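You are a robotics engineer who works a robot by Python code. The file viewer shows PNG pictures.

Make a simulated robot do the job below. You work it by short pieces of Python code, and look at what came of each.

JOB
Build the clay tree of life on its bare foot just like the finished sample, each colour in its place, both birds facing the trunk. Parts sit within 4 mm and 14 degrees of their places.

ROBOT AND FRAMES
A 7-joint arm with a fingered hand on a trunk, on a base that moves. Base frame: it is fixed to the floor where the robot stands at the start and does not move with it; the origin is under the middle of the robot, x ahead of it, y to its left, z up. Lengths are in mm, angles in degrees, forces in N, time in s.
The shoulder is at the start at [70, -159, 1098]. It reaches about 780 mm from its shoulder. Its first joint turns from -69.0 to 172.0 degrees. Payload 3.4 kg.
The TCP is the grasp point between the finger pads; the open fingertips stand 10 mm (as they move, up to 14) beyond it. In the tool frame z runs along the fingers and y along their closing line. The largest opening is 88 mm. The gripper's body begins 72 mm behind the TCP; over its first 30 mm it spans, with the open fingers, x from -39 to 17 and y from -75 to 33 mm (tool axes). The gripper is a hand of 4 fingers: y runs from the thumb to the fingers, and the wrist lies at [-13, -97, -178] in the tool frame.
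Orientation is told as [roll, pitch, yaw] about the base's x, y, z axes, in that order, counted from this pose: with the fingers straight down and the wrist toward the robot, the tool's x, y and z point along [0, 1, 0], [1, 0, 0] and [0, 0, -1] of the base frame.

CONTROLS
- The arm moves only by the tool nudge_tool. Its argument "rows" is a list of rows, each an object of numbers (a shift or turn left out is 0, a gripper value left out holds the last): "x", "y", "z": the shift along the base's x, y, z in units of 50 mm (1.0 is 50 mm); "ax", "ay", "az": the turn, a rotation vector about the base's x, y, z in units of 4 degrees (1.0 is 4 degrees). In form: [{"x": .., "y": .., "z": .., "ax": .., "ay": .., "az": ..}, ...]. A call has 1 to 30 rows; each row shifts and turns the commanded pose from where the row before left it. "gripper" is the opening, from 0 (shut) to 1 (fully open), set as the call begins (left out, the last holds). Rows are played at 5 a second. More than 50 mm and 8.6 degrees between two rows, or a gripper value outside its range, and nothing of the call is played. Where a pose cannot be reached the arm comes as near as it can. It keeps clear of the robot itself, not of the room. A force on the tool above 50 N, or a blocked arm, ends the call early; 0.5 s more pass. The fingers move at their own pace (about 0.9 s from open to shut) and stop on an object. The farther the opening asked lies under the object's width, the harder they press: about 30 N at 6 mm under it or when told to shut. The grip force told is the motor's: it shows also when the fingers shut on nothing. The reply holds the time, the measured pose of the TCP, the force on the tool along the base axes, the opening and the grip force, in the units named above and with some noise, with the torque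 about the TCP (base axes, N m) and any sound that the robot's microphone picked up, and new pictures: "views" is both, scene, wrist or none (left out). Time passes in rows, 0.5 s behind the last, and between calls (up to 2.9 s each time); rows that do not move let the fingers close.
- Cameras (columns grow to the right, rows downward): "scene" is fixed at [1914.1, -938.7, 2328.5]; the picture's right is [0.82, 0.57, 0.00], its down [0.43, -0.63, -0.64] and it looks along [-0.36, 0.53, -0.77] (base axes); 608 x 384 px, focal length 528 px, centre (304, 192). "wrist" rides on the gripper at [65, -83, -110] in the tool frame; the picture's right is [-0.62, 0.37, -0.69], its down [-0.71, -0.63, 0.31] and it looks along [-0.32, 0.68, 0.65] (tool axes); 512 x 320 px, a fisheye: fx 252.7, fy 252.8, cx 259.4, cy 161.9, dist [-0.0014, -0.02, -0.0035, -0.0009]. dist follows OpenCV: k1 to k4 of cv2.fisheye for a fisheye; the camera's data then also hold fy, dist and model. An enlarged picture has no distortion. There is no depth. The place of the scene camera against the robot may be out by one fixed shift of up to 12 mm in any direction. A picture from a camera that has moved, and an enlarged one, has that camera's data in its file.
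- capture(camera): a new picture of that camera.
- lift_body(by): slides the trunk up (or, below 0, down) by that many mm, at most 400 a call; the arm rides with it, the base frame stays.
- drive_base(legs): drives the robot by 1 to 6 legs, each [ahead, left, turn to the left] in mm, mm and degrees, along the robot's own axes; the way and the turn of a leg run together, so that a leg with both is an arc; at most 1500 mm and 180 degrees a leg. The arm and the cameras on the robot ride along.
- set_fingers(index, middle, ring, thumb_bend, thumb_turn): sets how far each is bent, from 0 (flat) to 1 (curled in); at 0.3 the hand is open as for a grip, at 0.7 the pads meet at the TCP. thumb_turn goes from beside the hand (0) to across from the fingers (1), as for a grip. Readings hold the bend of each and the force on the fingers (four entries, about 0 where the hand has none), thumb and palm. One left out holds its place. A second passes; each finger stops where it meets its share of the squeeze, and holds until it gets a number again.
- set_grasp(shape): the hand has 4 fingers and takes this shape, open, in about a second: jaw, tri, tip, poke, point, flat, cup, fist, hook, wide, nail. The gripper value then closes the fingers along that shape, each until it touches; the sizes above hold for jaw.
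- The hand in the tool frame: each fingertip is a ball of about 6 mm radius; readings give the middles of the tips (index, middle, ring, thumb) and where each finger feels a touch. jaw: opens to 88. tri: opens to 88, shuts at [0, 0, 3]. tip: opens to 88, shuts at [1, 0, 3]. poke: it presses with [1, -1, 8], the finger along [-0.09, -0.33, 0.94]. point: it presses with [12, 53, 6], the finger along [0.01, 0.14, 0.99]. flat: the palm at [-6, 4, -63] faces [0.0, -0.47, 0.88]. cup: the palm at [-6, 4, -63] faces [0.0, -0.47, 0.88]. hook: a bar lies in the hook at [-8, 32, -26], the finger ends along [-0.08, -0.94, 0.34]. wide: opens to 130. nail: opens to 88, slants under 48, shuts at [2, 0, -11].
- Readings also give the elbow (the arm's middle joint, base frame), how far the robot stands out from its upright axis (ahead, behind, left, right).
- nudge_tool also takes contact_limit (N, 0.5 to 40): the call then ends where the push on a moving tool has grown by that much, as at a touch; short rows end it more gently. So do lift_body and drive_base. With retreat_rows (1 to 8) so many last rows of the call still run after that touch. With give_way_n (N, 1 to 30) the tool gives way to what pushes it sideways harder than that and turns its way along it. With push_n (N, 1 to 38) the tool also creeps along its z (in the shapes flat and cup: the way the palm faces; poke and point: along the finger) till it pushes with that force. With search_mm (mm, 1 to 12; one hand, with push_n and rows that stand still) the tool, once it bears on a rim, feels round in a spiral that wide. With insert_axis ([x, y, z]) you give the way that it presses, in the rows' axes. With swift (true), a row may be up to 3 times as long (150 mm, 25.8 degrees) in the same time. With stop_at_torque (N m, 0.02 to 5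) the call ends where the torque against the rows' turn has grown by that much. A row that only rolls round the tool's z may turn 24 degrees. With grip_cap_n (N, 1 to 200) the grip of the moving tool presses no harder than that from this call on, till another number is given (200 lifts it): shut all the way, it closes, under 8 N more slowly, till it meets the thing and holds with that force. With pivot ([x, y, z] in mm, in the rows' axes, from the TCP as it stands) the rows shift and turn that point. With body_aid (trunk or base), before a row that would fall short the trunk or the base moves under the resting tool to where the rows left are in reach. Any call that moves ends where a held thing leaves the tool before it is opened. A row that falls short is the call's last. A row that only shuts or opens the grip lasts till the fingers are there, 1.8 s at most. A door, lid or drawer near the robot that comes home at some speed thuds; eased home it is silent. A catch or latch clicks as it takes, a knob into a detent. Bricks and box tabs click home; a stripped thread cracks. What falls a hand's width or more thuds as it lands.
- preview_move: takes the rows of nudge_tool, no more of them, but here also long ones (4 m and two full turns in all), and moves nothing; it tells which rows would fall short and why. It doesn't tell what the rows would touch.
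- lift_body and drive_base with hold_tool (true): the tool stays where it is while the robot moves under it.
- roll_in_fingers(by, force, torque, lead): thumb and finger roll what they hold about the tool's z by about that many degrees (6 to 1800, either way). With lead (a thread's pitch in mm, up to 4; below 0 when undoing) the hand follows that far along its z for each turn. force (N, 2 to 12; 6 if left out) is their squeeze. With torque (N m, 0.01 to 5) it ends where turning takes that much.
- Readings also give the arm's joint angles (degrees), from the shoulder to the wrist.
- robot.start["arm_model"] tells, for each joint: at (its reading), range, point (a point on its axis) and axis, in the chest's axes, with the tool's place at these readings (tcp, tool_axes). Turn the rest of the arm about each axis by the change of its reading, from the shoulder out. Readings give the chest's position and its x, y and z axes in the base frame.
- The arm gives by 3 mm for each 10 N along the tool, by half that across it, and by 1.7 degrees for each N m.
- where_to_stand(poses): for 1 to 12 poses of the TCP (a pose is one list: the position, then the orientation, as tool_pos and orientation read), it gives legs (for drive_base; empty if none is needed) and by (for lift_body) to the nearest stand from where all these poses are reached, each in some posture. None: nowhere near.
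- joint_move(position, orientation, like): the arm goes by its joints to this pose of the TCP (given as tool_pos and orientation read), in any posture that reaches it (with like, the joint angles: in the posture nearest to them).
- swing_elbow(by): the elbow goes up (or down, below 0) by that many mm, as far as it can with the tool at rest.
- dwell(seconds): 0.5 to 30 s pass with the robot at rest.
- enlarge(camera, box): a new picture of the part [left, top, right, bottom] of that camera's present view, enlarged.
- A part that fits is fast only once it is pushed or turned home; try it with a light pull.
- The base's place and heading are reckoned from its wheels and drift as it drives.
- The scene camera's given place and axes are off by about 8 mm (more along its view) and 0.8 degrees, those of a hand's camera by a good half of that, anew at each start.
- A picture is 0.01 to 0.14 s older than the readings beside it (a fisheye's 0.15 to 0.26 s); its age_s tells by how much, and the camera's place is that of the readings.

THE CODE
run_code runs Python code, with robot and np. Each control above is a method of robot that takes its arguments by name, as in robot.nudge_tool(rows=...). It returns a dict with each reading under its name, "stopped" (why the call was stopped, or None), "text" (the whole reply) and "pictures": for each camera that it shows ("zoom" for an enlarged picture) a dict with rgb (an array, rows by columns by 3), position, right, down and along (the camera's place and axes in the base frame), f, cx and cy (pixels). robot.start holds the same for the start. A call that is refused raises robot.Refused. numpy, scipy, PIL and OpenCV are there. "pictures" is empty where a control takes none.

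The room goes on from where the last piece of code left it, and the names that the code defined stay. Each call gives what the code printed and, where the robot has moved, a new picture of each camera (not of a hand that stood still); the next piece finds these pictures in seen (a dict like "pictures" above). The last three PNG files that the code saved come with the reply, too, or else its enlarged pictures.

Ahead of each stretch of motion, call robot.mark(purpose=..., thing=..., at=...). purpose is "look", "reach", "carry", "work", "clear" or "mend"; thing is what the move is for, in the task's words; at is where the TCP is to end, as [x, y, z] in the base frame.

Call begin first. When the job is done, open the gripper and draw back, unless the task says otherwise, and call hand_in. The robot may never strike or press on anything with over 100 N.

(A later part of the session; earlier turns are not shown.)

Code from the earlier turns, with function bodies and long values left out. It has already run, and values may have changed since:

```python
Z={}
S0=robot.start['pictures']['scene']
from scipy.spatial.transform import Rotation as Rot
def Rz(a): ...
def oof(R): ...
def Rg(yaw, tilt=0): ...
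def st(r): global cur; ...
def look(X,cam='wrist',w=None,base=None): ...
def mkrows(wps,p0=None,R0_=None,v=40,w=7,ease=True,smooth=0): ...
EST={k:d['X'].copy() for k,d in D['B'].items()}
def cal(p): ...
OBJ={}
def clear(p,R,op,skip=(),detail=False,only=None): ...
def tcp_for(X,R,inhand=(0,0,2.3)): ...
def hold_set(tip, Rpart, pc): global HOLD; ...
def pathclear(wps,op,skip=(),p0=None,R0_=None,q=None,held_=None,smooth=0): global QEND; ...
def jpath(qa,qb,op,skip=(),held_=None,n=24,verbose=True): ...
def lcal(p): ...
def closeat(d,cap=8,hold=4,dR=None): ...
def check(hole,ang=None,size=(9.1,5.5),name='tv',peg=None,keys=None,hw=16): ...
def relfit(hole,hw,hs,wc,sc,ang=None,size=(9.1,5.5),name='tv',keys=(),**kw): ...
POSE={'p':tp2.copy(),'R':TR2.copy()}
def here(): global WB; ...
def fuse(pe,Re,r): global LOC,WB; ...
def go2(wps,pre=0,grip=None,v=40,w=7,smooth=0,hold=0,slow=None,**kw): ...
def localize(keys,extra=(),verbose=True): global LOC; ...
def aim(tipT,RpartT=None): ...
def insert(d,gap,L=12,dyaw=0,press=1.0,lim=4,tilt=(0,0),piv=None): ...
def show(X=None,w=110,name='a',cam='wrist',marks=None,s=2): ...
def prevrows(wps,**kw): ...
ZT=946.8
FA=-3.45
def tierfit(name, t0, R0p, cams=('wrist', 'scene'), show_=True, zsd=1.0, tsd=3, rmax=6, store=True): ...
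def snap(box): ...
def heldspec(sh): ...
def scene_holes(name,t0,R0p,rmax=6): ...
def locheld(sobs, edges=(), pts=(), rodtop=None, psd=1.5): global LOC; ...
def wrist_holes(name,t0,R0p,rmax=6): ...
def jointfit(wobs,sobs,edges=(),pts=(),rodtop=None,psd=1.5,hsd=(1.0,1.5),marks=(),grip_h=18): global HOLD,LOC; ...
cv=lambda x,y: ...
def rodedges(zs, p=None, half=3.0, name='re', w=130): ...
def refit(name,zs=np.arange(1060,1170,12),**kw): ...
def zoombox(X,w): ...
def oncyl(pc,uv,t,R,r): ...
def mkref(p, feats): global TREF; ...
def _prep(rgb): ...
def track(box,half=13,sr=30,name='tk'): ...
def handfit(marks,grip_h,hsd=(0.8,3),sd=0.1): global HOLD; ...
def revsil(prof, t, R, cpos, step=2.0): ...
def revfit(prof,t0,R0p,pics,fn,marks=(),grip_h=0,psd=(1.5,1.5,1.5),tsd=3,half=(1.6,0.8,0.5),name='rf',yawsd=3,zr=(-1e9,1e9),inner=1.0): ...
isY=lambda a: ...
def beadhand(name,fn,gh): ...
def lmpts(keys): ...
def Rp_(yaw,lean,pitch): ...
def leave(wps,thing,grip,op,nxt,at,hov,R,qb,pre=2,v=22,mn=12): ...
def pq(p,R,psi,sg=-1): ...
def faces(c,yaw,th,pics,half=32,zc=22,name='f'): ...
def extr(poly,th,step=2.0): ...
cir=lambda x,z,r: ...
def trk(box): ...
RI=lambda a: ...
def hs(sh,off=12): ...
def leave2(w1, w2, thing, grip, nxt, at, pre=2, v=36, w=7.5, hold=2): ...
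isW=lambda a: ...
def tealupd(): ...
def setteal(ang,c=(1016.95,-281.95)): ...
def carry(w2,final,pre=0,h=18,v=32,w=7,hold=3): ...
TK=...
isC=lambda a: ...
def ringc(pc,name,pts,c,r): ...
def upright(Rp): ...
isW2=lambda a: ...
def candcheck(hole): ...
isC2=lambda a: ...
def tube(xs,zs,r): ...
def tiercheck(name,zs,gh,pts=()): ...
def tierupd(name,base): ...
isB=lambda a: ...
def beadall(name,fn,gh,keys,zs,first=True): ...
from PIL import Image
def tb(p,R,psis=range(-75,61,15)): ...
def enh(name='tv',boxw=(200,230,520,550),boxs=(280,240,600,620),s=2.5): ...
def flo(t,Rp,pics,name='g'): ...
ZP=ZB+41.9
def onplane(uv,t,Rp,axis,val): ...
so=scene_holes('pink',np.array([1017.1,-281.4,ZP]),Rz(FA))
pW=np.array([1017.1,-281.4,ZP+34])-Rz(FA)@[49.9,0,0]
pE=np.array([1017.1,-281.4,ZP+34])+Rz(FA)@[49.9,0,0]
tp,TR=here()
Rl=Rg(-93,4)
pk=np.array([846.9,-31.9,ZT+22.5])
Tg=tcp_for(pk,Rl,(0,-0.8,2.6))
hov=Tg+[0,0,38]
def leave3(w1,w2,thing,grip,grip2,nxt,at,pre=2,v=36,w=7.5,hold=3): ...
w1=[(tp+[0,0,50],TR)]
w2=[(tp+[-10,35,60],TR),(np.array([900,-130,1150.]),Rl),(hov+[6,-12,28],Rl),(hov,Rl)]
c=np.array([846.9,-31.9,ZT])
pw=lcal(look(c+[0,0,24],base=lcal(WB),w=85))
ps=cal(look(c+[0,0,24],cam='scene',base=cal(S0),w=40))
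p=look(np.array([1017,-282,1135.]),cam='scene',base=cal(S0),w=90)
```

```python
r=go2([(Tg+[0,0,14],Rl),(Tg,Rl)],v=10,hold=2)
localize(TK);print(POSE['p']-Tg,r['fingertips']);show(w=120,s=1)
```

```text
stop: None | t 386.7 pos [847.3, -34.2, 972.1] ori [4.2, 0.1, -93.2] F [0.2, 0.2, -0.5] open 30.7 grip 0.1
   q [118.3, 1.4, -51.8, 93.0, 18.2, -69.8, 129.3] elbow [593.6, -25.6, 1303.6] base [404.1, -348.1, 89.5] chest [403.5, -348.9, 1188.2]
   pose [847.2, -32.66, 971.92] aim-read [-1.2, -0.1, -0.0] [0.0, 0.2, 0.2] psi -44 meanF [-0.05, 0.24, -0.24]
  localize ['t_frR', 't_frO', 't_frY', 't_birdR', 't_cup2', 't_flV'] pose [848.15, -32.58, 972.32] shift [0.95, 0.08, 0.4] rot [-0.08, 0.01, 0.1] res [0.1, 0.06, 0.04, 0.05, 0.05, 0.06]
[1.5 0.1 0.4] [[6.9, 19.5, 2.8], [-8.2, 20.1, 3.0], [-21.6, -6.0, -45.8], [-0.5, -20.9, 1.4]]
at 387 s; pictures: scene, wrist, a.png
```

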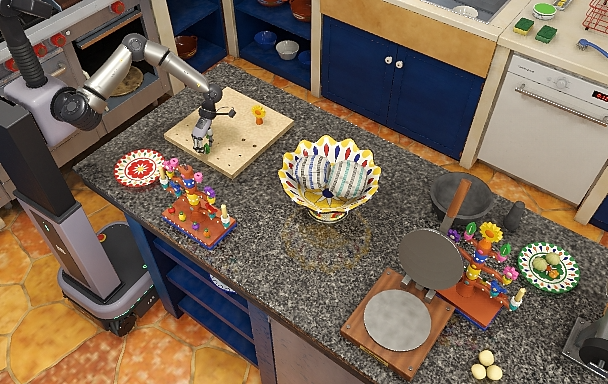

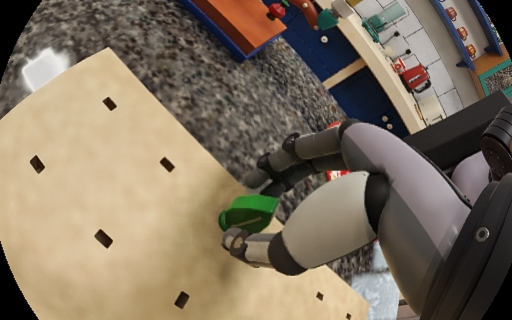

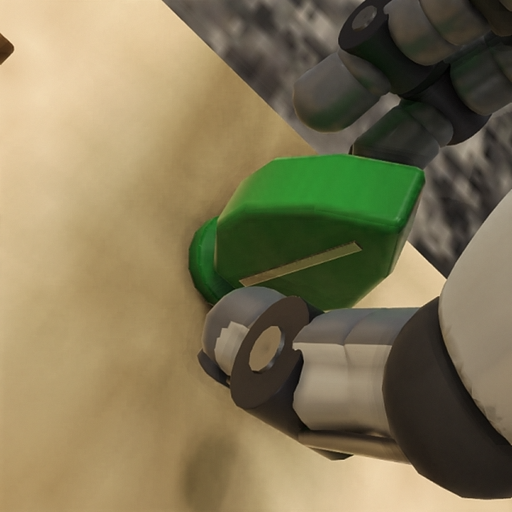

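```python
r=closeat((-1.3,-0.1,-0.3),cap=8,hold=5)
localize(TK);print(r['touch'],r['opening'])
hold_set(np.array([846.9,-31.9,ZT-12]),Rz(-4.1),lcal(WB))
c=np.array([846.9,-31.9,ZT])
pw=lcal(look(c+[0,0,24],base=lcal(WB),w=100));ps=cal(look(c+[0,0,24],cam='scene',base=cal(S0),w=40))
faces(c,-4.1,11,[pw,ps],name='f1')
hole=np.array(EST['pinkE'])
tp,TR=here();Th,Rh=aim(hole+[-0.5,-1.0,7],Rz(-3.4));print(Th,oof(Rh))
w2=[(tp+[8,-6,70],TR),(np.array([1000,-160,1215.]),Rh),(Th+[-4,18,20],Rh)]
H=hs('leaf',12)
pathclear([(tp+[0,0,18],TR)]+w2+[(Th,Rh),(Th-[0,0,20],Rh)],12,skip=['leaf2','tray'],held_=H)
prevrows([(tp+[0,0,18],TR)]+w2+[(Th,Rh),(Th-[0,0,20],Rh)],v=32,smooth=1)
```

```text
stop: None | t 388.5 pos [846.0, -32.6, 969.5] ori [4.2, 0.1, -93.2] F [0.4, 0.5, 0.7] open 9.4 grip 8.0
   q [118.2, 1.3, -51.7, 93.1, 18.3, -69.7, 129.4] elbow [591.4, -28.4, 1301.0] base [404.1, -348.1, 89.5] chest [403.5, -348.9, 1188.2]
   pose [846.76, -32.24, 971.13] aim-read [0.2, -1.0, 2.0] [-0.2, -0.0, -0.1] psi -44 meanF [0.07, -0.34, 0.1]
[4.2, 2.8, 0.0, 0.0, 6.8, 0.0] [[6.5, 8.2, 2.6], [-8.1, 8.6, 2.0], [-21.9, -5.0, -49.0], [0.2, -12.4, 2.0]]
  localize ['t_frR', 't_frO', 't_frY', 't_birdR', 't_cup2', 't_flV'] pose [846.79, -32.14, 970.84] shift [0.03, 0.1, -0.29] rot [-0.07, 0.04, 0.05] res [0.08, 0.04, 0.04, 0.05, 0.01, 0.04]
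[[6.4, 4.4, 3.2], [-8.6, 3.3, 2.5], None, [-0.4, -7.3, 1.8]] 9.4
[1066.3 -285.5 1230.2] [  4.3   0.1 -92.6]
hand [(14.3, 'pink', [1066.0, -285.0, 1210.0]), (27.8, 'pink', [1066.0, -285.0, 1224.0])] 
arm (127, 'leaf1', [847.0, -32.0, 984.0]) margin (21, np.float64(0.0)) maxerr 0.0 end q [148.  37. -95.  57.  -1. -84.  90.] psi -39
held [(1.7, 'pink', [1066.0, -285.0, 1210.0]), (15.2, 'pink', [1066.0, -285.0, 1224.0])]
17 rows: every row is in reach
at 388 s; pictures: scene, wrist, f1.png
```

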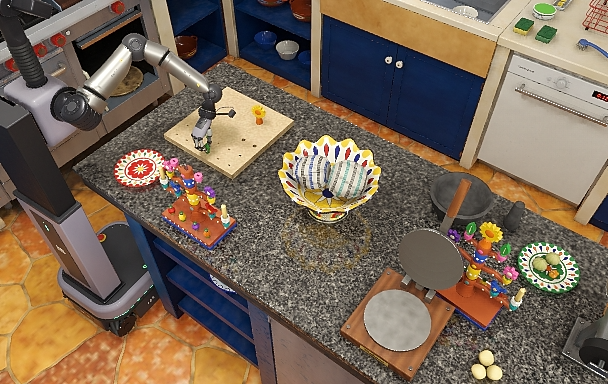

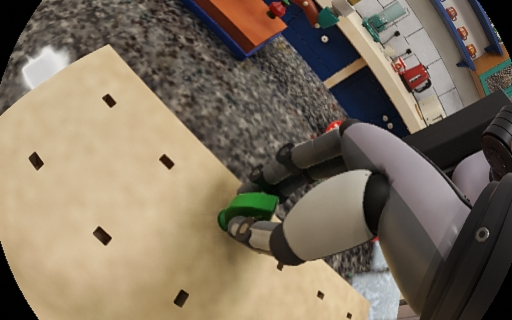

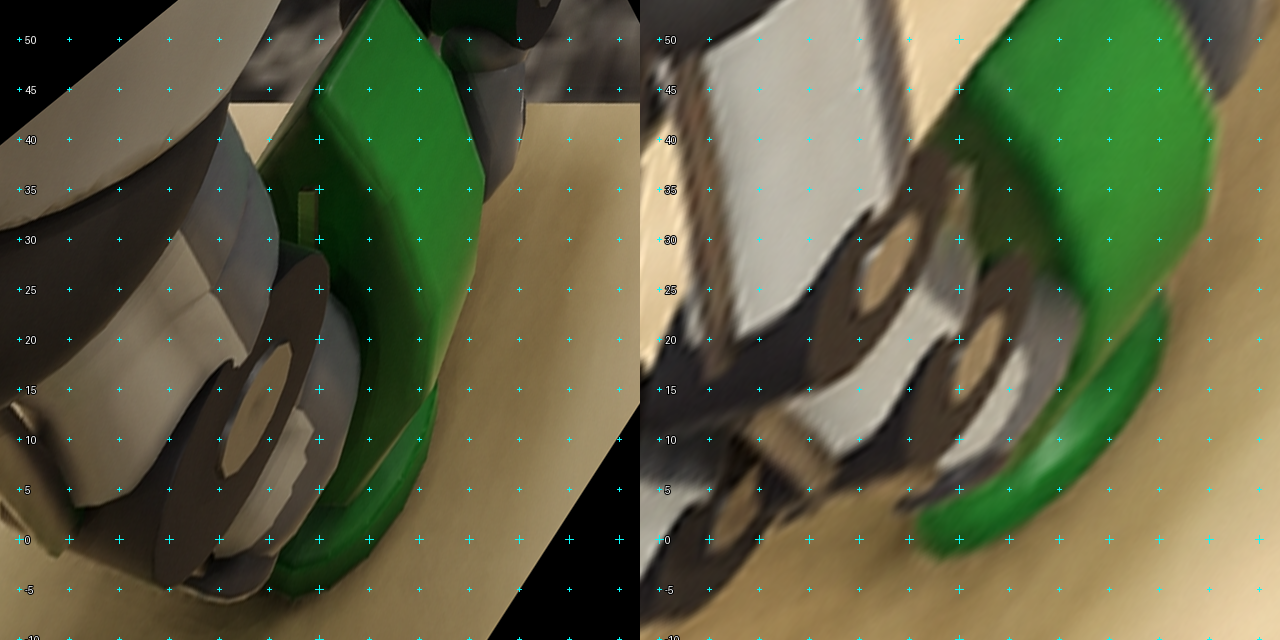

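```python
robot.mark(purpose='carry',thing='leaf',at=(Th-[0,0,19]).round(1).tolist())
r=carry(w2,(Th,Rh),h=18,v=32)
if 't_leaf2' not in TK: TK.append('t_leaf2')
print(r['touch']);check(hole,-3.4,size=(8.7,5.2))
```

```text
stop: None | t 394.3 pos [1064.7, -287.8, 1230.8] ori [4.3, -0.4, -92.3] F [-0.1, -0.1, 0.2] open 8.2 grip 8.3
   q [153.4, 35.5, -92.8, 54.6, -9.1, -87.1, 91.8] elbow [750.0, -189.3, 1377.8] base [404.1, -348.1, 89.5] chest [404.8, -350.0, 1187.4]
   pose [1065.82, -286.22, 1230.35] aim-read [1.1, 1.6, -0.4] [0.4, -0.1, -0.3] psi -31 meanF [0.1, 0.03, 0.04]
[[7.7, 8.2, 3.8], [-6.9, 8.0, 3.1], [-20.8, -3.2, -55.4], [0.2, -12.4, 2.0]] [4.4, 3.1, 0.0, 0.1, 7.5, 0.0]
[[7.0, 4.6, 3.2], [-7.6, 4.7, 3.8], None, [-0.1, -8.3, 1.2]]
tip [1065.85, -286.15, 1194.31] hole-tip [1.09, 1.9, -7.16] part rpy [-0.3  0.1 -3.1]
at 394 s; pictures: scene, wrist, tv.png
```

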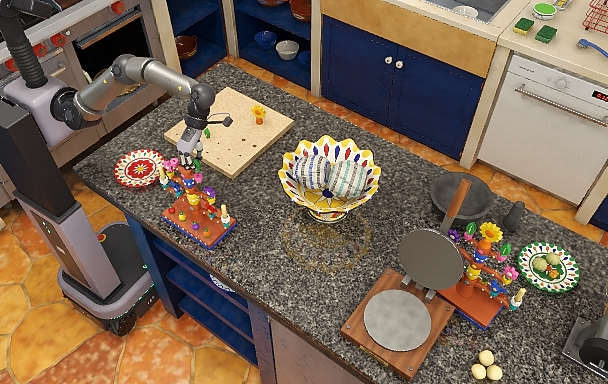

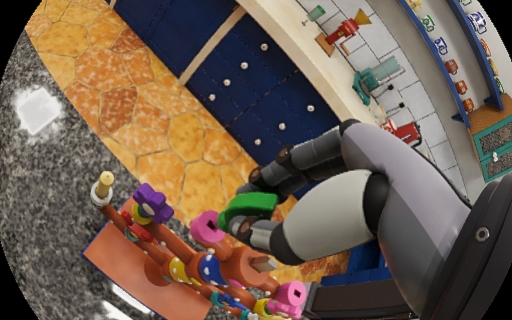

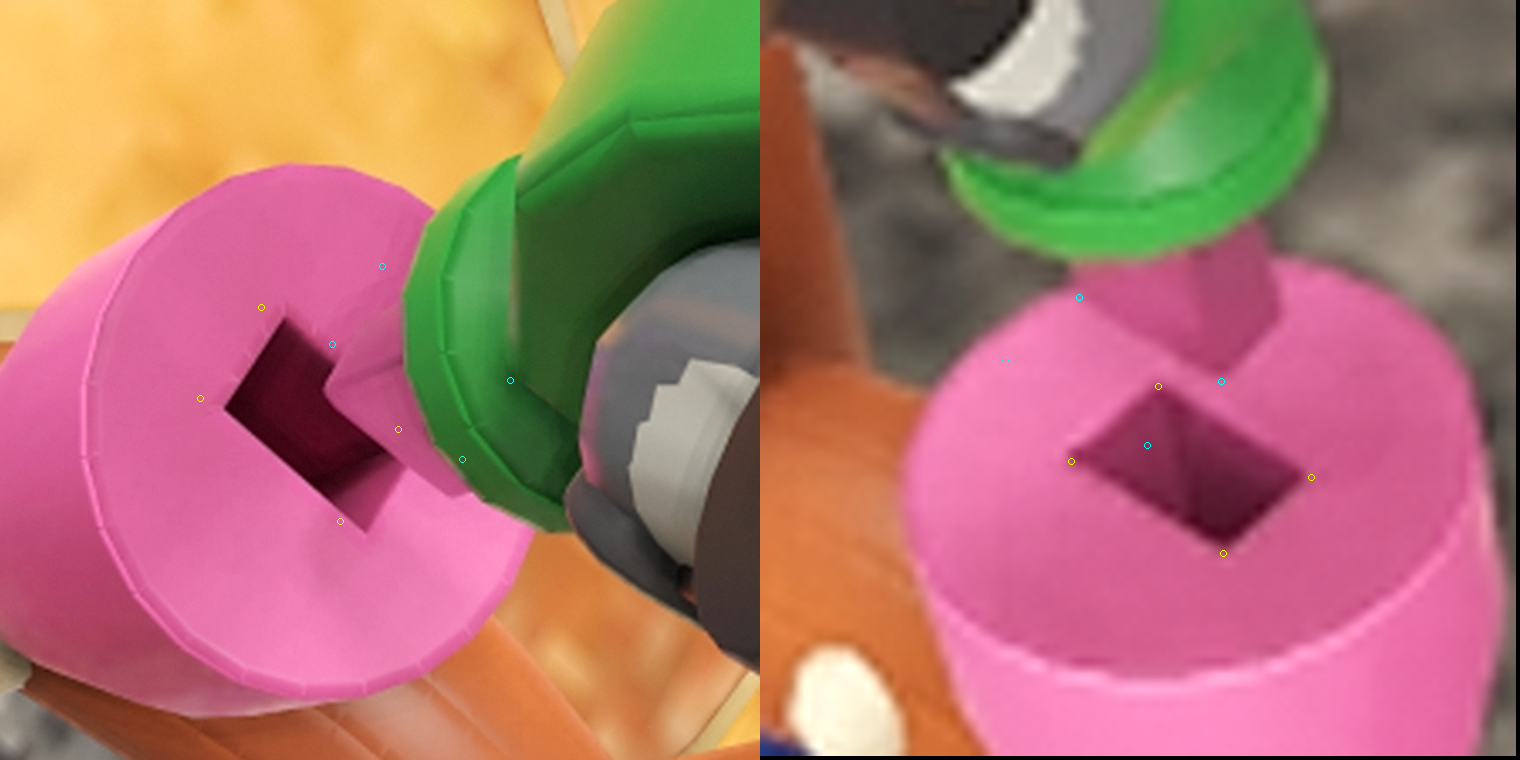

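```python
t,Rp=relfit(hole,dict(SE=(285,315),NE=(225,408),NW=(367,532)),dict(SW=(1071,458),NW=(1158,383),NE=(1309,474),SE=(1226,551)),
  dict(NE=(323,394),SE=(370,316),NW=(452,499)),dict(SW=(1079,295),SE=(1222,381),NE=(1284,315)),ang=-3.4,size=(8.7,5.2),tiltsd=3,yawsd=4,
  wr=[(403,300),(408,372),(436,445),(483,502),(545,532),(420,235)],sr=[(1120,260),(1020,240),(1220,235),(1295,175),(955,180),(1328,95)])
```

```text
localize ['SE', 'NE', 'NW'] pose [1066.82, -286.11, 1229.8] shift [0.99, 0.11, -0.55] rot [0.0, -0.01, 0.02] res [0.07, 0.02, 0.12]
  scene shift px [-0.2 -3. ]
peg [1067.18, -282.9, 1195.98, 1.49, 0.85, -2.11] sd [0.1, 0.1, 0.12, 0.5, 0.5, 1.21] rms 0.65 vs guess [0.32, 3.13, 2.22]
hole-tip [-0.24, -1.35, -8.83]
at 394 s; pictures: none, as the robot has not moved
```

```python
Th,Rh=aim(hole+[0,0,3.0],Rot.from_euler('xyz',[0.5,0.3,-3.2],degrees=True).as_matrix());print(Th-here()[0])
r=go2([(Th,Rh)],v=4,hold=3)
check(hole,-3.4,size=(8.7,5.2));enh(boxw=(220,240,500,560),boxs=(260,260,580,580))
```

```text
[-0.6 -0.8 -5.8]
stop: None | t 395.6 pos [1064.7, -287.4, 1224.9] ori [4.5, -1.0, -93.4] F [-0.2, -0.2, -1.0] open 8.1 grip 8.0
   q [152.3, 35.7, -92.6, 55.5, -9.0, -86.5, 93.1] elbow [749.3, -189.8, 1374.0] base [404.1, -348.1, 89.5] chest [404.9, -350.0, 1187.4]
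   pose [1065.63, -286.88, 1224.3] aim-read [1.2, 0.0, -0.6] [-0.2, -0.3, 0.0] psi -32 meanF [-0.05, 0.02, 0.17]
tip [1066.2, -284.15, 1190.44] hole-tip [0.74, -0.1, -3.3] part rpy [ 0.7  0.6 -3.2]
at 396 s; pictures: scene, wrist, tv.png, e.png
```

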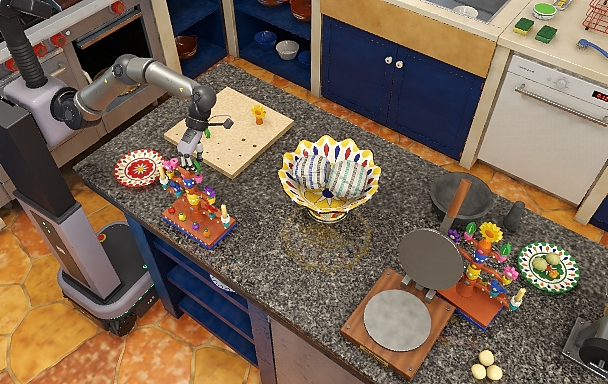

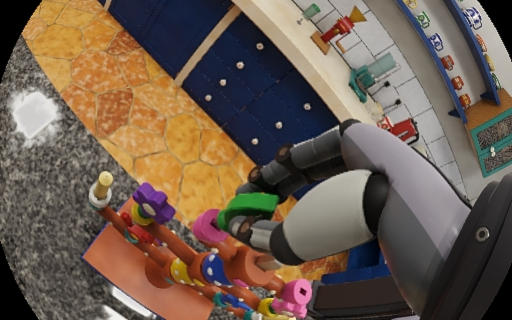

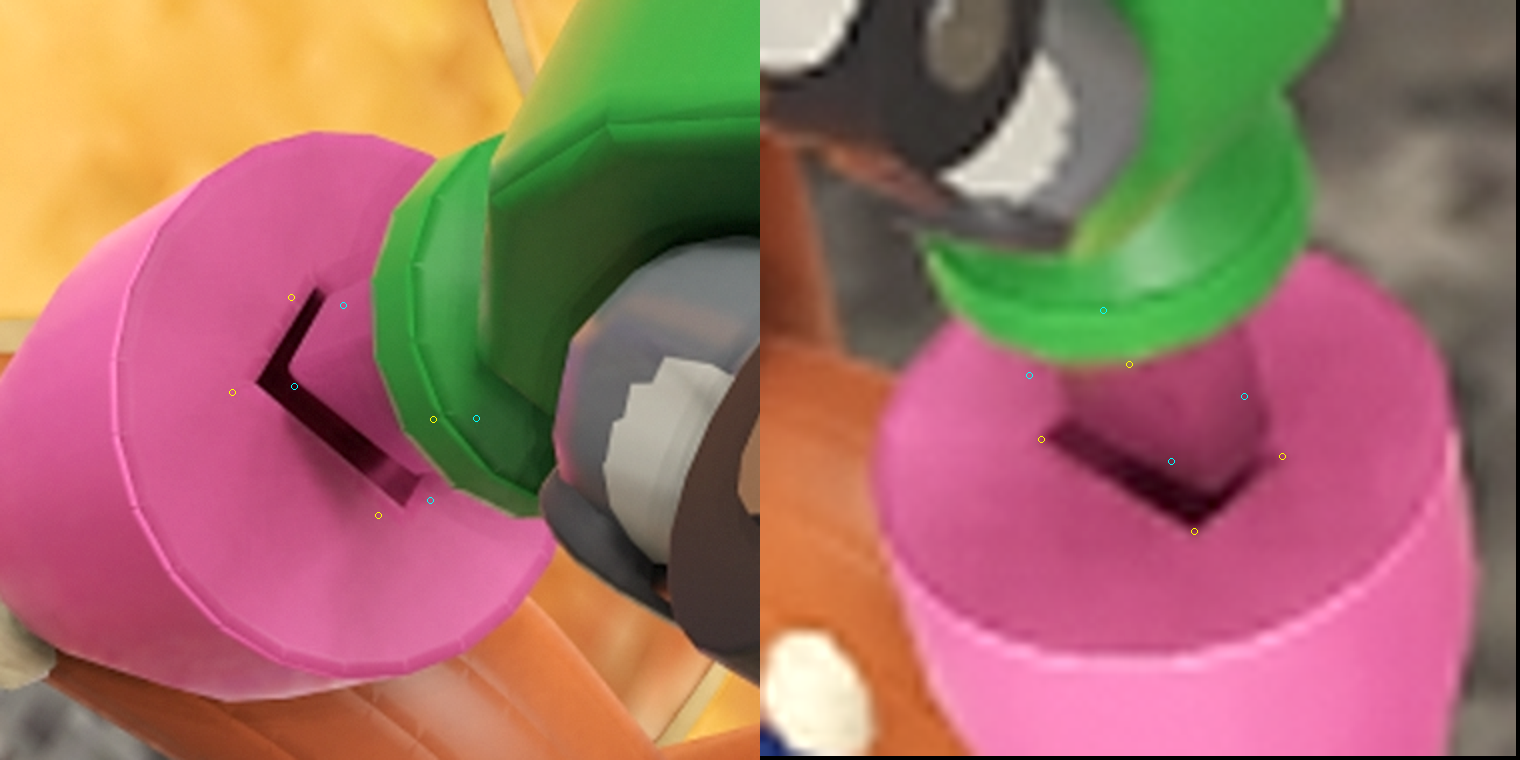

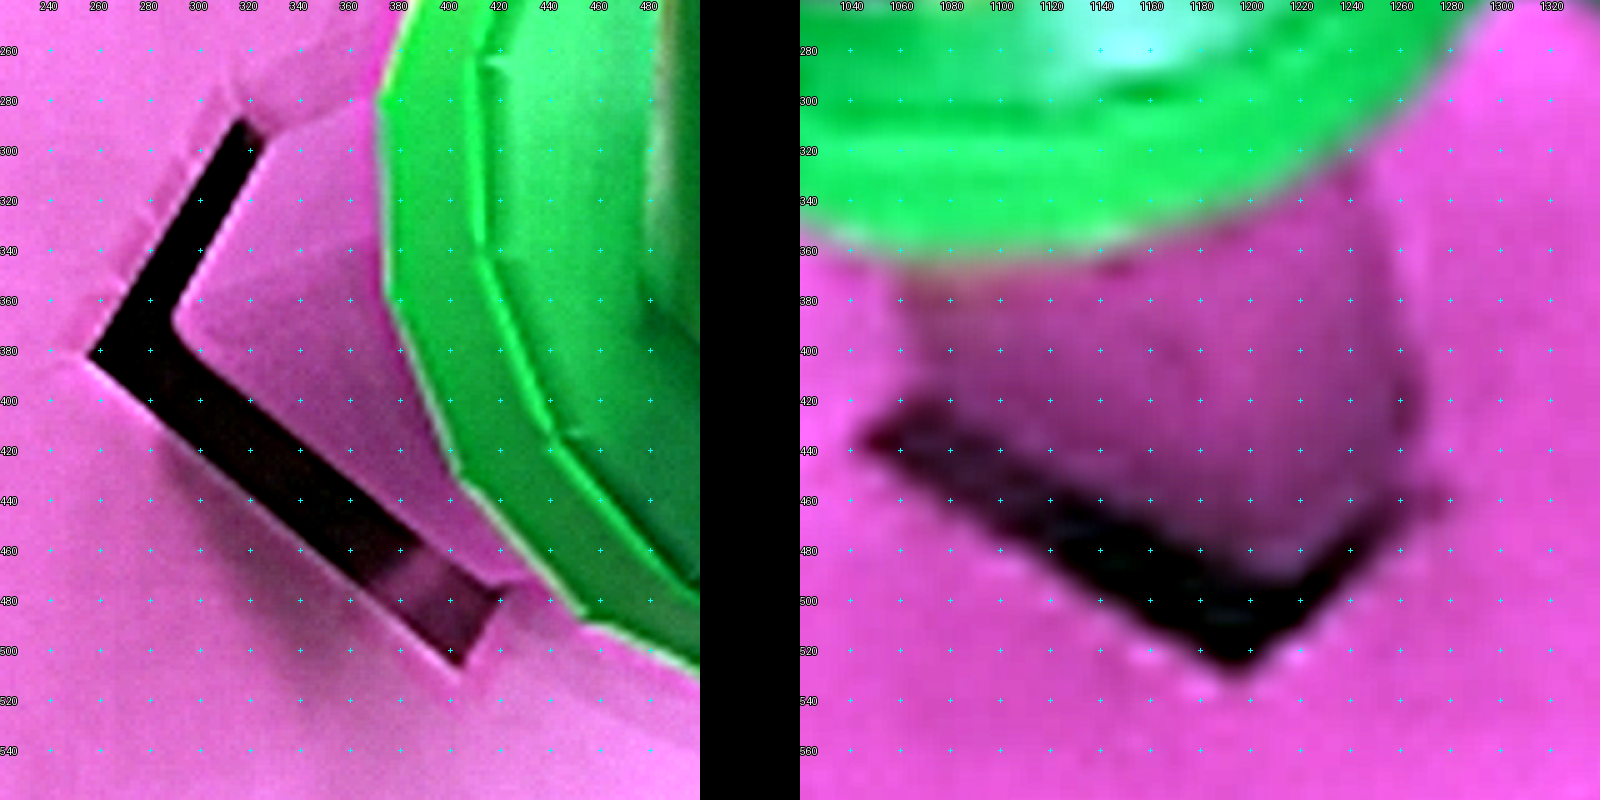

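```python
t,Rp=relfit(hole,dict(SE=(317,286),NE=(255,382),NW=(405,508)),dict(SW=(1041,436),NE=(1284,460),SE=(1194,532)),
  dict(NE=(284,372),SE=(329,293),NW=(419,480)),dict(SW=(1068,410),SE=(1212,496),NE=(1273,432)),ang=-3.4,size=(8.7,5.2),tiltsd=2,yawsd=2,
  wr=[(372,280),(375,357),(403,430),(453,486),(515,517),(390,215)],sr=[(1100,363),(1000,343),(1200,340),(1275,280),(935,280)])
```

```text
localize ['SE', 'NE', 'NW'] pose [1066.13, -286.21, 1223.56] shift [0.49, 0.67, -0.74] rot [-0.0, -0.02, 0.0] res [0.09, 0.1, 0.14]
  scene shift px [0.1 0. ]
peg [1067.49, -284.0, 1189.11, 0.65, -0.93, -2.1] sd [0.1, 0.1, 0.13, 0.48, 0.49, 1.08] rms 0.64 vs guess [0.79, -0.52, -0.6]
hole-tip [-0.55, -0.25, -1.96]
at 396 s; pictures: none, as the robot has not moved
```

```python
r=insert((-0.5,-0.15),2.0,L=12,dyaw=-1.1,press=1.0,lim=4)
print(r['finger forces']);check(hole,-3.4,size=(8.7,5.2),hw=20)
```

```text
stop: None | t 398.2 pos [1065.0, -287.2, 1210.3] ori [4.5, -1.0, -94.4] F [0.5, -0.7, -0.1] open 9.1 grip 8.0
   q [151.2, 35.8, -91.9, 57.6, -8.4, -85.0, 94.8] elbow [749.4, -181.5, 1375.8] base [404.1, -348.1, 89.5] chest [404.7, -350.0, 1187.4]
   pose [1065.14, -286.48, 1209.43] aim-read [1.1, 0.2, -1.9] [0.0, 0.0, -0.1] psi -33 meanF [0.16, -0.37, 0.0]
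   moved [-1.0, -0.3, -14.1] of [-0.5, -0.2, -15.0]
[4.8, 2.7, 0.0, 0.0, 7.7, 0.0]
tip [1066.57, -284.3, 1174.97] hole-tip [0.37, 0.05, 12.17] part rpy [ 0.6 -1.  -3. ]
at 398 s; pictures: scene, wrist, tv.png
```

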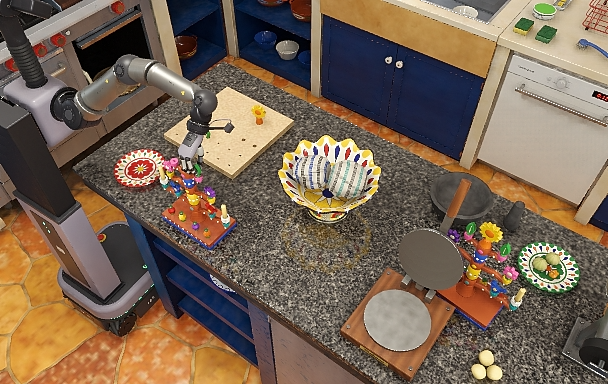

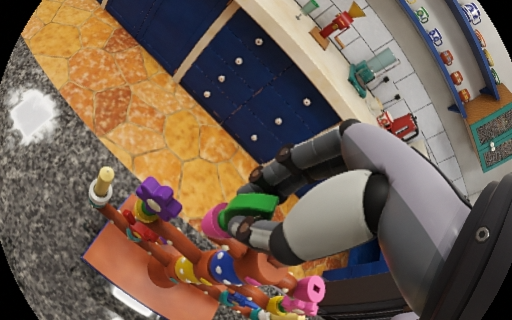

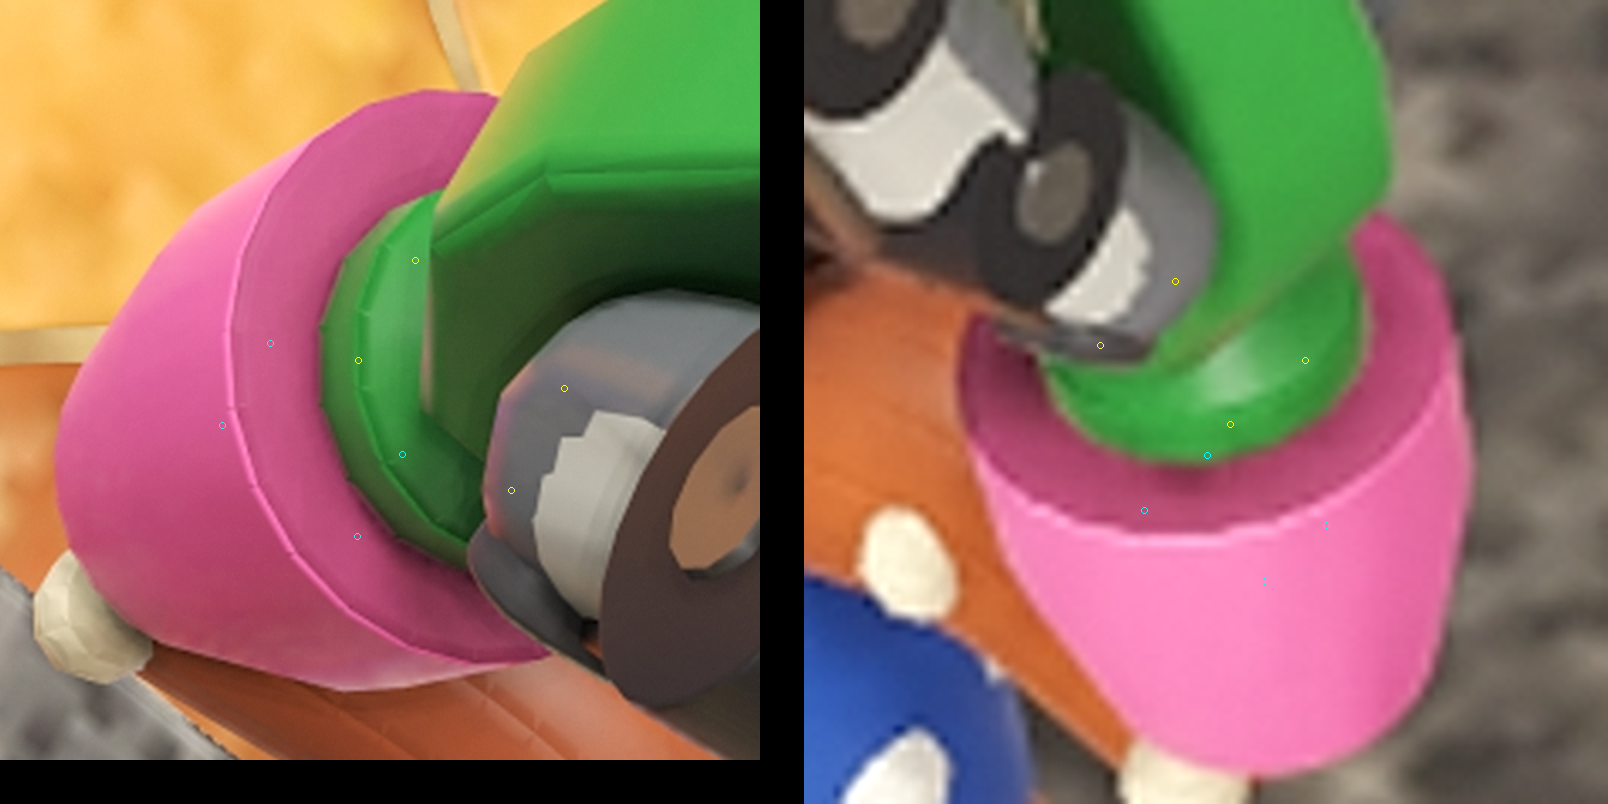

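```python
OBJ['leaf2']=('leaf',hole.copy(),-3.4)
tp,TR=here()
Rl=Rg(-93,2);pk=np.array([797.3,31.8,ZT+22.5]);Tg=tcp_for(pk,Rl,(0,-1.0,2.6));hov=Tg+[0,0,38]
w1=[(tp+[0,0,42],TR)];w2=[(tp+[-6,35,54],TR),(np.array([900,-100,1160.]),Rl),(hov+[8,-12,28],Rl),(hov,Rl)]
pathclear(w1,29);pathclear(w2,29,p0=w1[0][0],R0_=TR,q=QEND);prevrows(w1+w2+[(Tg,Rl)],v=36,smooth=1)
print([x for x in tb(hov,Rl) if x[1][5]<0])
wp=[(tp+[0,0,42],TR),(tp+[-6,40,55],TR)]
pathclear(wp,29);qb=pq(hov,Rl,-30);jpath(QEND,qb,29)
```

```text
hand [(6.6, 'leaf2', [1065.0, -286.0, 1237.0]), (7.0, 'leaf2', [1065.0, -286.0, 1223.0])] 
arm (144, 'leaf2', [1065.0, -286.0, 1223.0]) margin (17, np.float64(0.0)) maxerr 0.0 end q [153.  38. -95.  46.  -8. -93.  91.] psi -34
hand [(15.0, 'leaf1', [797.0, 31.0, 1010.0]), (16.7, 'leaf2', [1063.0, -274.0, 1256.0])] 
arm (158, 'sun', [797.0, 31.0, 1010.0]) margin (15, np.float64(0.0)) maxerr 0.0 end q [114.  -8. -58.  83.  28. -87. 128.] psi -53
18 rows: every row is in reach
[(-75, [100, -14, -76, 83, 45, -95, 117], 9), (-60, [110, -10, -63, 83, 33, -89, 125], 12), (-45, [119, -4, -51, 83, 21, -84, 133], 18), (-30, [126, 3, -40, 83, 9, -82, 143], 25), (-15, [132, 11, -30, 83, -4, -81, 153], 19), (0, [136, 20, -20, 83, -17, -83, 162], 9)]
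hand [(6.2, 'leaf2', [1065.0, -286.0, 1234.0]), (7.5, 'leaf2', [1065.0, -286.0, 1221.0])] 
arm (143, 'leaf2', [1065.0, -286.0, 1221.0]) margin (15, np.float64(0.0)) maxerr 0.0 end q [ 149.   39.  -93.   40.   -5. -100.   92.] psi -38
joint path: hand (15.0, 'leaf1', [797.0, 31.0, 1010.0]) arm (158, 'sun') held None dev 79 zmin 1010 zmax 1264 max tilt 9 dq [-23. -36.  53.  43.  14.  18.  50.]
at 398 s; pictures: scene, wrist
```

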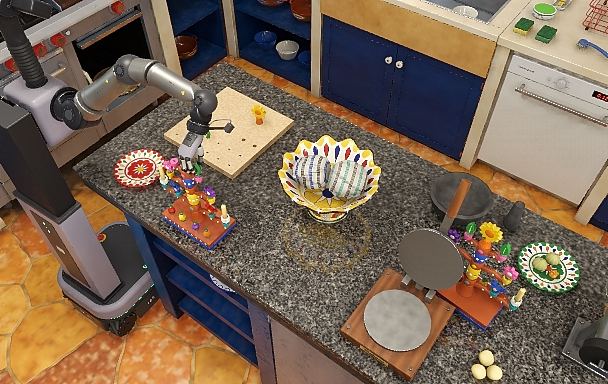

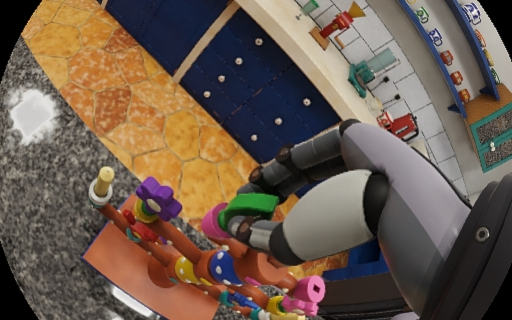

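```python
r=leave3(w1,w2,'leaf',0.34,0.33,'second leaf',Tg,v=34)
localize(TK)
c=np.array([797.3,31.8,ZT])
pw=lcal(look(c+[0,0,24],base=lcal(WB),w=85));ps=cal(look(c+[0,0,24],cam='scene',base=cal(S0),w=40))
faces(c,-4.1,11,[pw,ps],name='f1')
tierupd('pink',np.array([1017.1,-281.4,ZP]));print(EST['pinkW'],EST['pinkE'])
p=look(np.array([1017,-282,1165.]),cam='scene',base=cal(S0),w=80);Image.fromarray(p['rgb']).save('a.png')
```

```text
stop: None | t 400.6 pos [1063.8, -286.8, 1253.2] ori [4.5, -1.0, -94.4] F [0.1, 0.1, 0.3] open 29.5 grip 0.1
   q [153.6, 36.9, -94.5, 48.4, -9.1, -92.7, 91.5] elbow [753.9, -192.6, 1373.0] base [404.1, -348.1, 89.6] chest [404.7, -350.1, 1187.4]
stop: None | t 405.1 pos [794.6, 27.9, 1010.2] ori [2.4, -0.1, -93.3] F [0.6, 0.2, 0.4] open 29.5 grip 0.1
   q [118.3, -6.2, -52.3, 85.0, 22.8, -84.3, 132.6] elbow [559.8, -25.7, 1306.3] base [404.1, -348.1, 89.6] chest [404.7, -347.5, 1186.7]
   pose [796.23, 30.17, 1010.07] aim-read [2.1, 1.4, -0.4] [0.1, 0.4, 0.3] psi -47 meanF [0.01, 0.1, -0.12]
  localize ['t_frR', 't_frO', 't_frY', 't_frP', 't_birdB', 't_birdR', 't_cup2', 't_flV', 't_leaf2'] pose [795.44, 30.28, 1009.13] shift [-0.79, 0.11, -0.95] rot [-0.09, 0.05, 0.08] res [0.07, 0.03, 0.04, 0.06, 0.01, 0.06, 0.05, 0.02, 0.05]
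pink [ 0.   0.  -0.  -3.6  0. ] 0.0 1
[ 967.3 -278.3 1187.1] [1066.9 -284.5 1187.1]
at 405 s; pictures: scene, wrist, f1.png, a.png
```

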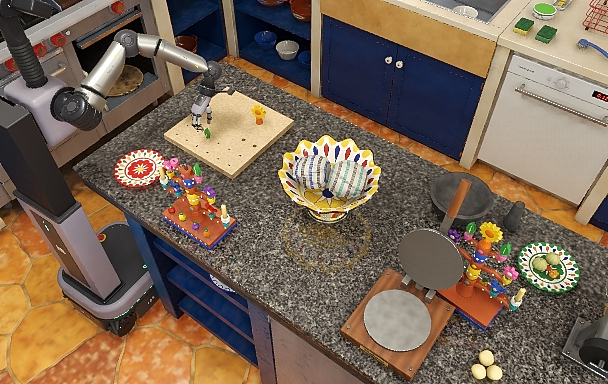

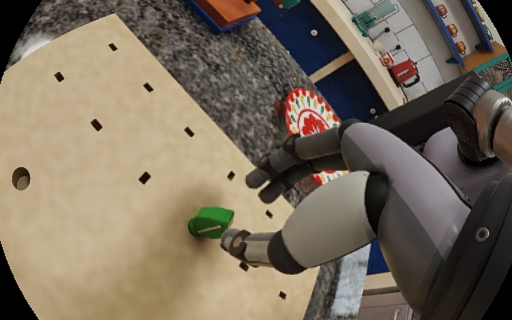

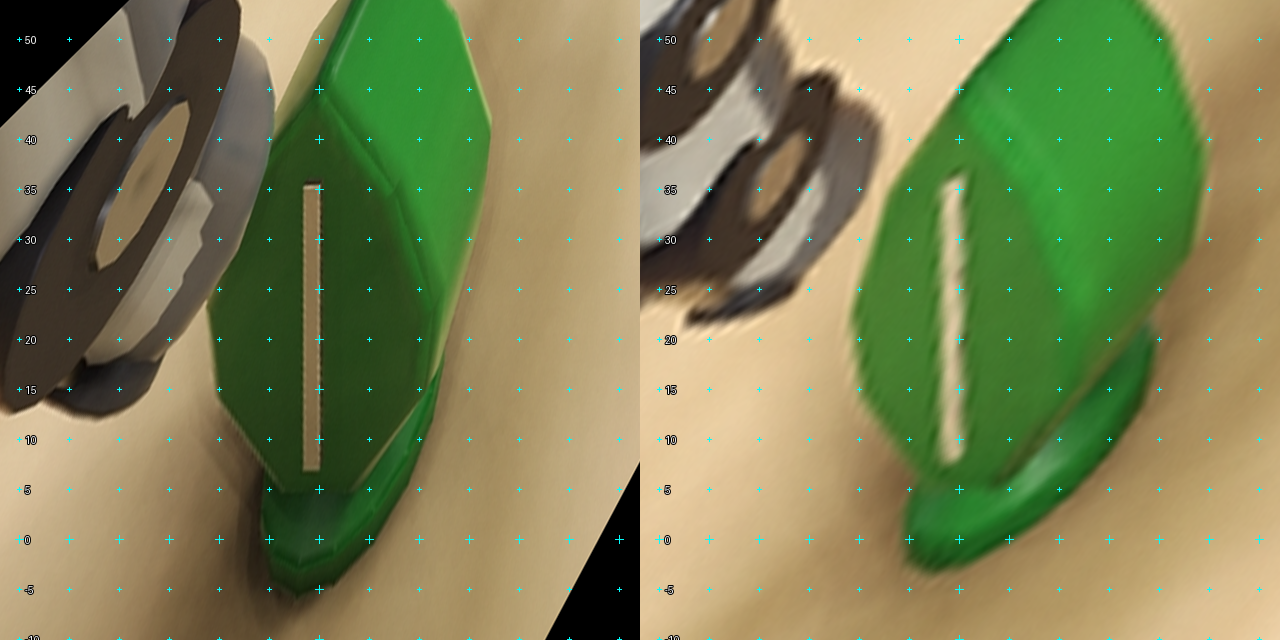

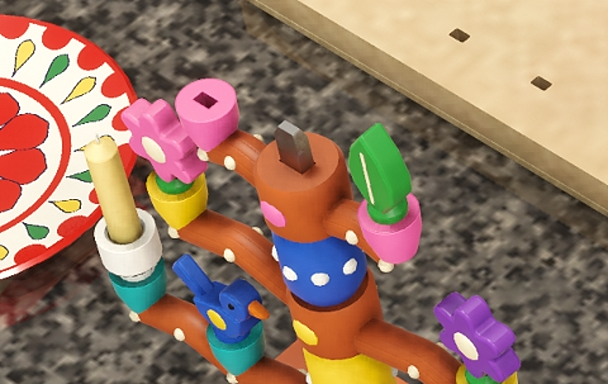

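```python
T2_=Tg+[-1.0,0,0]
r=go2([(T2_+[0,0,14],Rl),(T2_,Rl)],v=10,hold=2)
localize(TK);print(POSE['p']-Tg,r['fingertips']);show(w=120,s=1)
```

```text
stop: None | t 406.8 pos [799.3, 27.9, 972.5] ori [1.6, 0.0, -92.7] F [0.7, 0.6, 0.3] open 29.5 grip 0.0
   q [114.3, -4.1, -50.3, 83.6, 24.4, -80.9, 133.0] elbow [567.0, -16.3, 1288.3] base [404.1, -348.1, 89.5] chest [404.7, -347.4, 1186.7]
   pose [797.39, 30.12, 971.82] aim-read [-2.7, 1.5, 0.2] [0.0, -0.4, -0.2] psi -46 meanF [-0.19, 0.23, -0.08]
  localize ['t_frR', 't_frO', 't_frP', 't_birdR', 't_cup2', 't_flV', 't_leaf2'] pose [798.9, 30.61, 973.34] shift [1.5, 0.49, 1.52] rot [-0.04, 0.01, 0.05] res [0.07, 0.07, 0.1, 0.08, 0.03, 0.05, 0.03]
[ 1.7 -0.2  1.4] [[7.2, 19.4, 3.1], [-8.3, 19.6, 2.9], [-21.1, -6.8, -47.2], [0.6, -22.0, 3.0]]
at 407 s; pictures: scene, wrist, a.png
```

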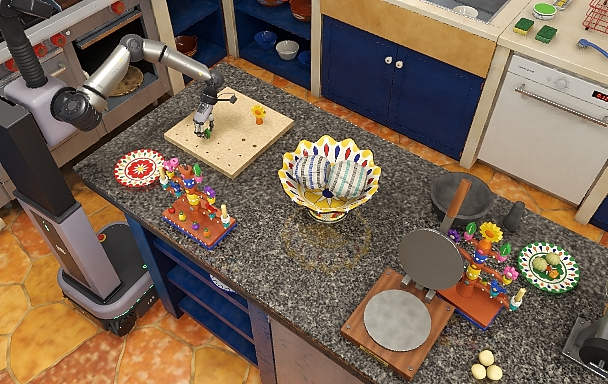

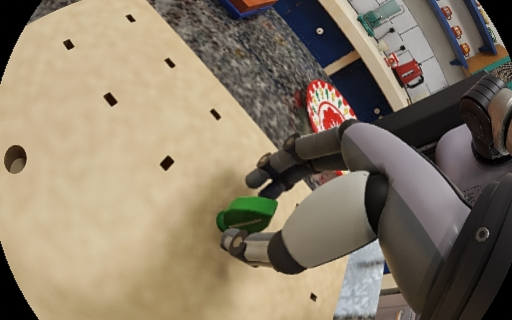

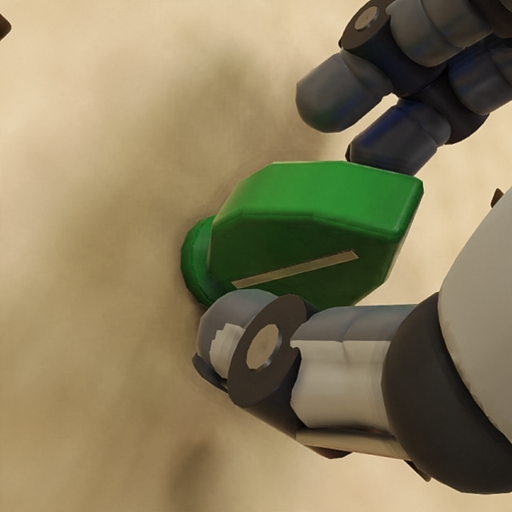

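```python
r=closeat((-1.4,0.0,-1.0),cap=8,hold=5)
localize(TK);print(r['touch'],r['opening'])
hold_set(np.array([797.3,31.8,ZT-12]),Rz(-4.1),lcal(WB))
hole=np.array(EST['pinkW'])
tp,TR=here();Th,Rh=aim(hole+[-0.5,-1.5,6],Rz(-3.5));print(Th,oof(Rh))
w2=[(tp+[8,-6,70],TR),(np.array([915,-150,1215.]),Rh),(Th+[-6,18,20],Rh)]
H=hs('leaf',12)
pathclear([(tp+[0,0,18],TR)]+w2+[(Th,Rh),(Th-[0,0,20],Rh)],12,skip=['leaf1','tray'],held_=H)
print(clear(Th-[0,0,19],Rh,30,['leaf1'],detail=True))
prevrows([(tp+[0,0,18],TR)]+w2+[(Th,Rh),(Th-[0,0,20],Rh)],v=32,smooth=1);show(w=120,s=1)
```

```text
stop: None | t 408.5 pos [797.3, 29.2, 971.3] ori [1.6, 0.0, -92.7] F [0.2, 0.4, 0.3] open 8.2 grip 7.7
   q [114.3, -4.3, -50.2, 83.9, 24.6, -80.7, 133.0] elbow [567.0, -16.3, 1288.3] base [404.1, -348.1, 89.5] chest [404.7, -347.5, 1186.7]
   pose [797.34, 30.24, 971.78] aim-read [0.4, 0.8, 1.2] [0.0, -0.1, -0.2] psi -46 meanF [-0.05, -0.07, -0.04]
[4.0, 3.4, 0.1, 0.1, 7.3, 0.0] [[6.4, 8.5, 3.4], [-8.9, 9.0, 3.1], [-21.1, -6.6, -49.2], [0.1, -10.5, 2.3]]
  localize ['t_frR', 't_frO', 't_frP', 't_birdR', 't_cup1', 't_cup2', 't_flV', 't_leaf2'] pose [798.06, 30.12, 972.06] shift [0.73, -0.12, 0.28] rot [-0.08, -0.0, 0.1] res [0.1, 0.06, 0.07, 0.04, 0.03, 0.03, 0.05, 0.02]
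[[6.7, 4.7, 2.5], [-6.8, 4.4, 3.1], None, [0.2, -7.1, 2.9]] 8.2
[ 967.6 -281.4 1230.4] [  1.6  -0.1 -92.3]
hand [(14.9, 'pink', [968.0, -281.0, 1210.0]), (28.7, 'pink', [968.0, -281.0, 1224.0])] 
arm (139, 'sun', [798.0, 30.0, 986.0]) margin (18, np.float64(0.0)) maxerr 0.0 end q [148.  15. -94.  88.  -4. -76.  90.] psi -37
held [(0.7, 'pink', [968.0, -281.0, 1210.0]), (14.4, 'pink', [968.0, -281.0, 1224.0])]
{'pink': np.float64(16.6), 'foot': np.float64(34.9), 'flP': np.float64(52.0), 'beadB': np.float64(59.5)}
18 rows: every row is in reach
at 408 s; pictures: scene, wrist, a.png
```

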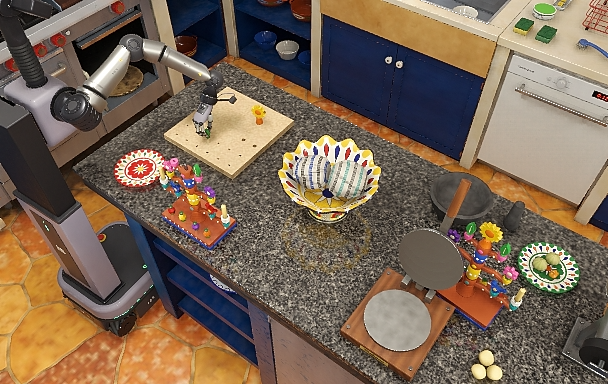

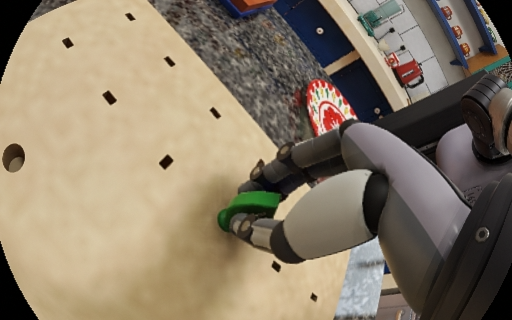

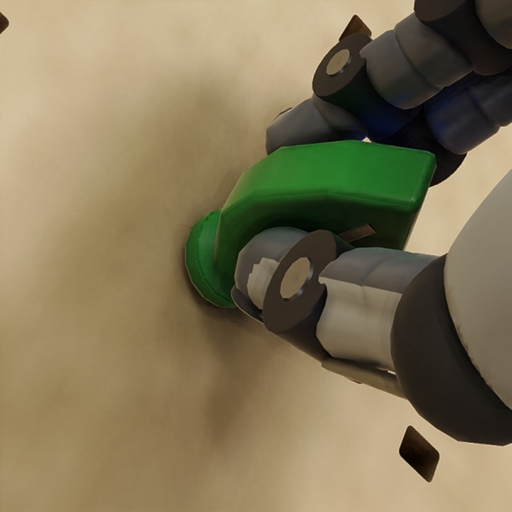

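```python
robot.mark(purpose='carry',thing='second leaf',at=(Th-[0,0,19]).round(1).tolist())
r=carry(w2,(Th,Rh),h=18,v=32)
if 't_leaf1' not in TK: TK.append('t_leaf1')
print(r['touch']);check(hole,-3.5,size=(8.7,5.2))
```

```text
stop: None | t 414.7 pos [963.1, -282.9, 1227.9] ori [1.8, -0.4, -92.3] F [-0.2, -0.8, 0.1] open 8.6 grip 8.4
   q [152.7, 13.4, -92.2, 87.1, -9.7, -78.8, 92.2] elbow [656.3, -163.2, 1425.1] base [404.1, -348.1, 89.5] chest [403.7, -349.4, 1187.7]
   pose [964.31, -282.23, 1228.15] aim-read [3.3, 0.8, 2.2] [0.2, 0.2, -0.0] psi -32 meanF [0.11, 0.11, -0.22]
[[6.4, 8.5, 3.4], [-8.9, 9.0, 3.1], [-21.0, -3.5, -54.5], [0.1, -10.5, 2.3]] [3.9, 3.3, 0.1, 0.0, 7.1, 0.0]
[[7.0, 5.2, 3.3], [-7.9, 5.3, 2.6], None, [-0.3, -7.0, 1.9]]
tip [963.64, -280.68, 1190.88] hole-tip [3.67, 2.42, -3.78] part rpy [-0.2 -0.2 -3.5]
at 415 s; pictures: scene, wrist, tv.png
```

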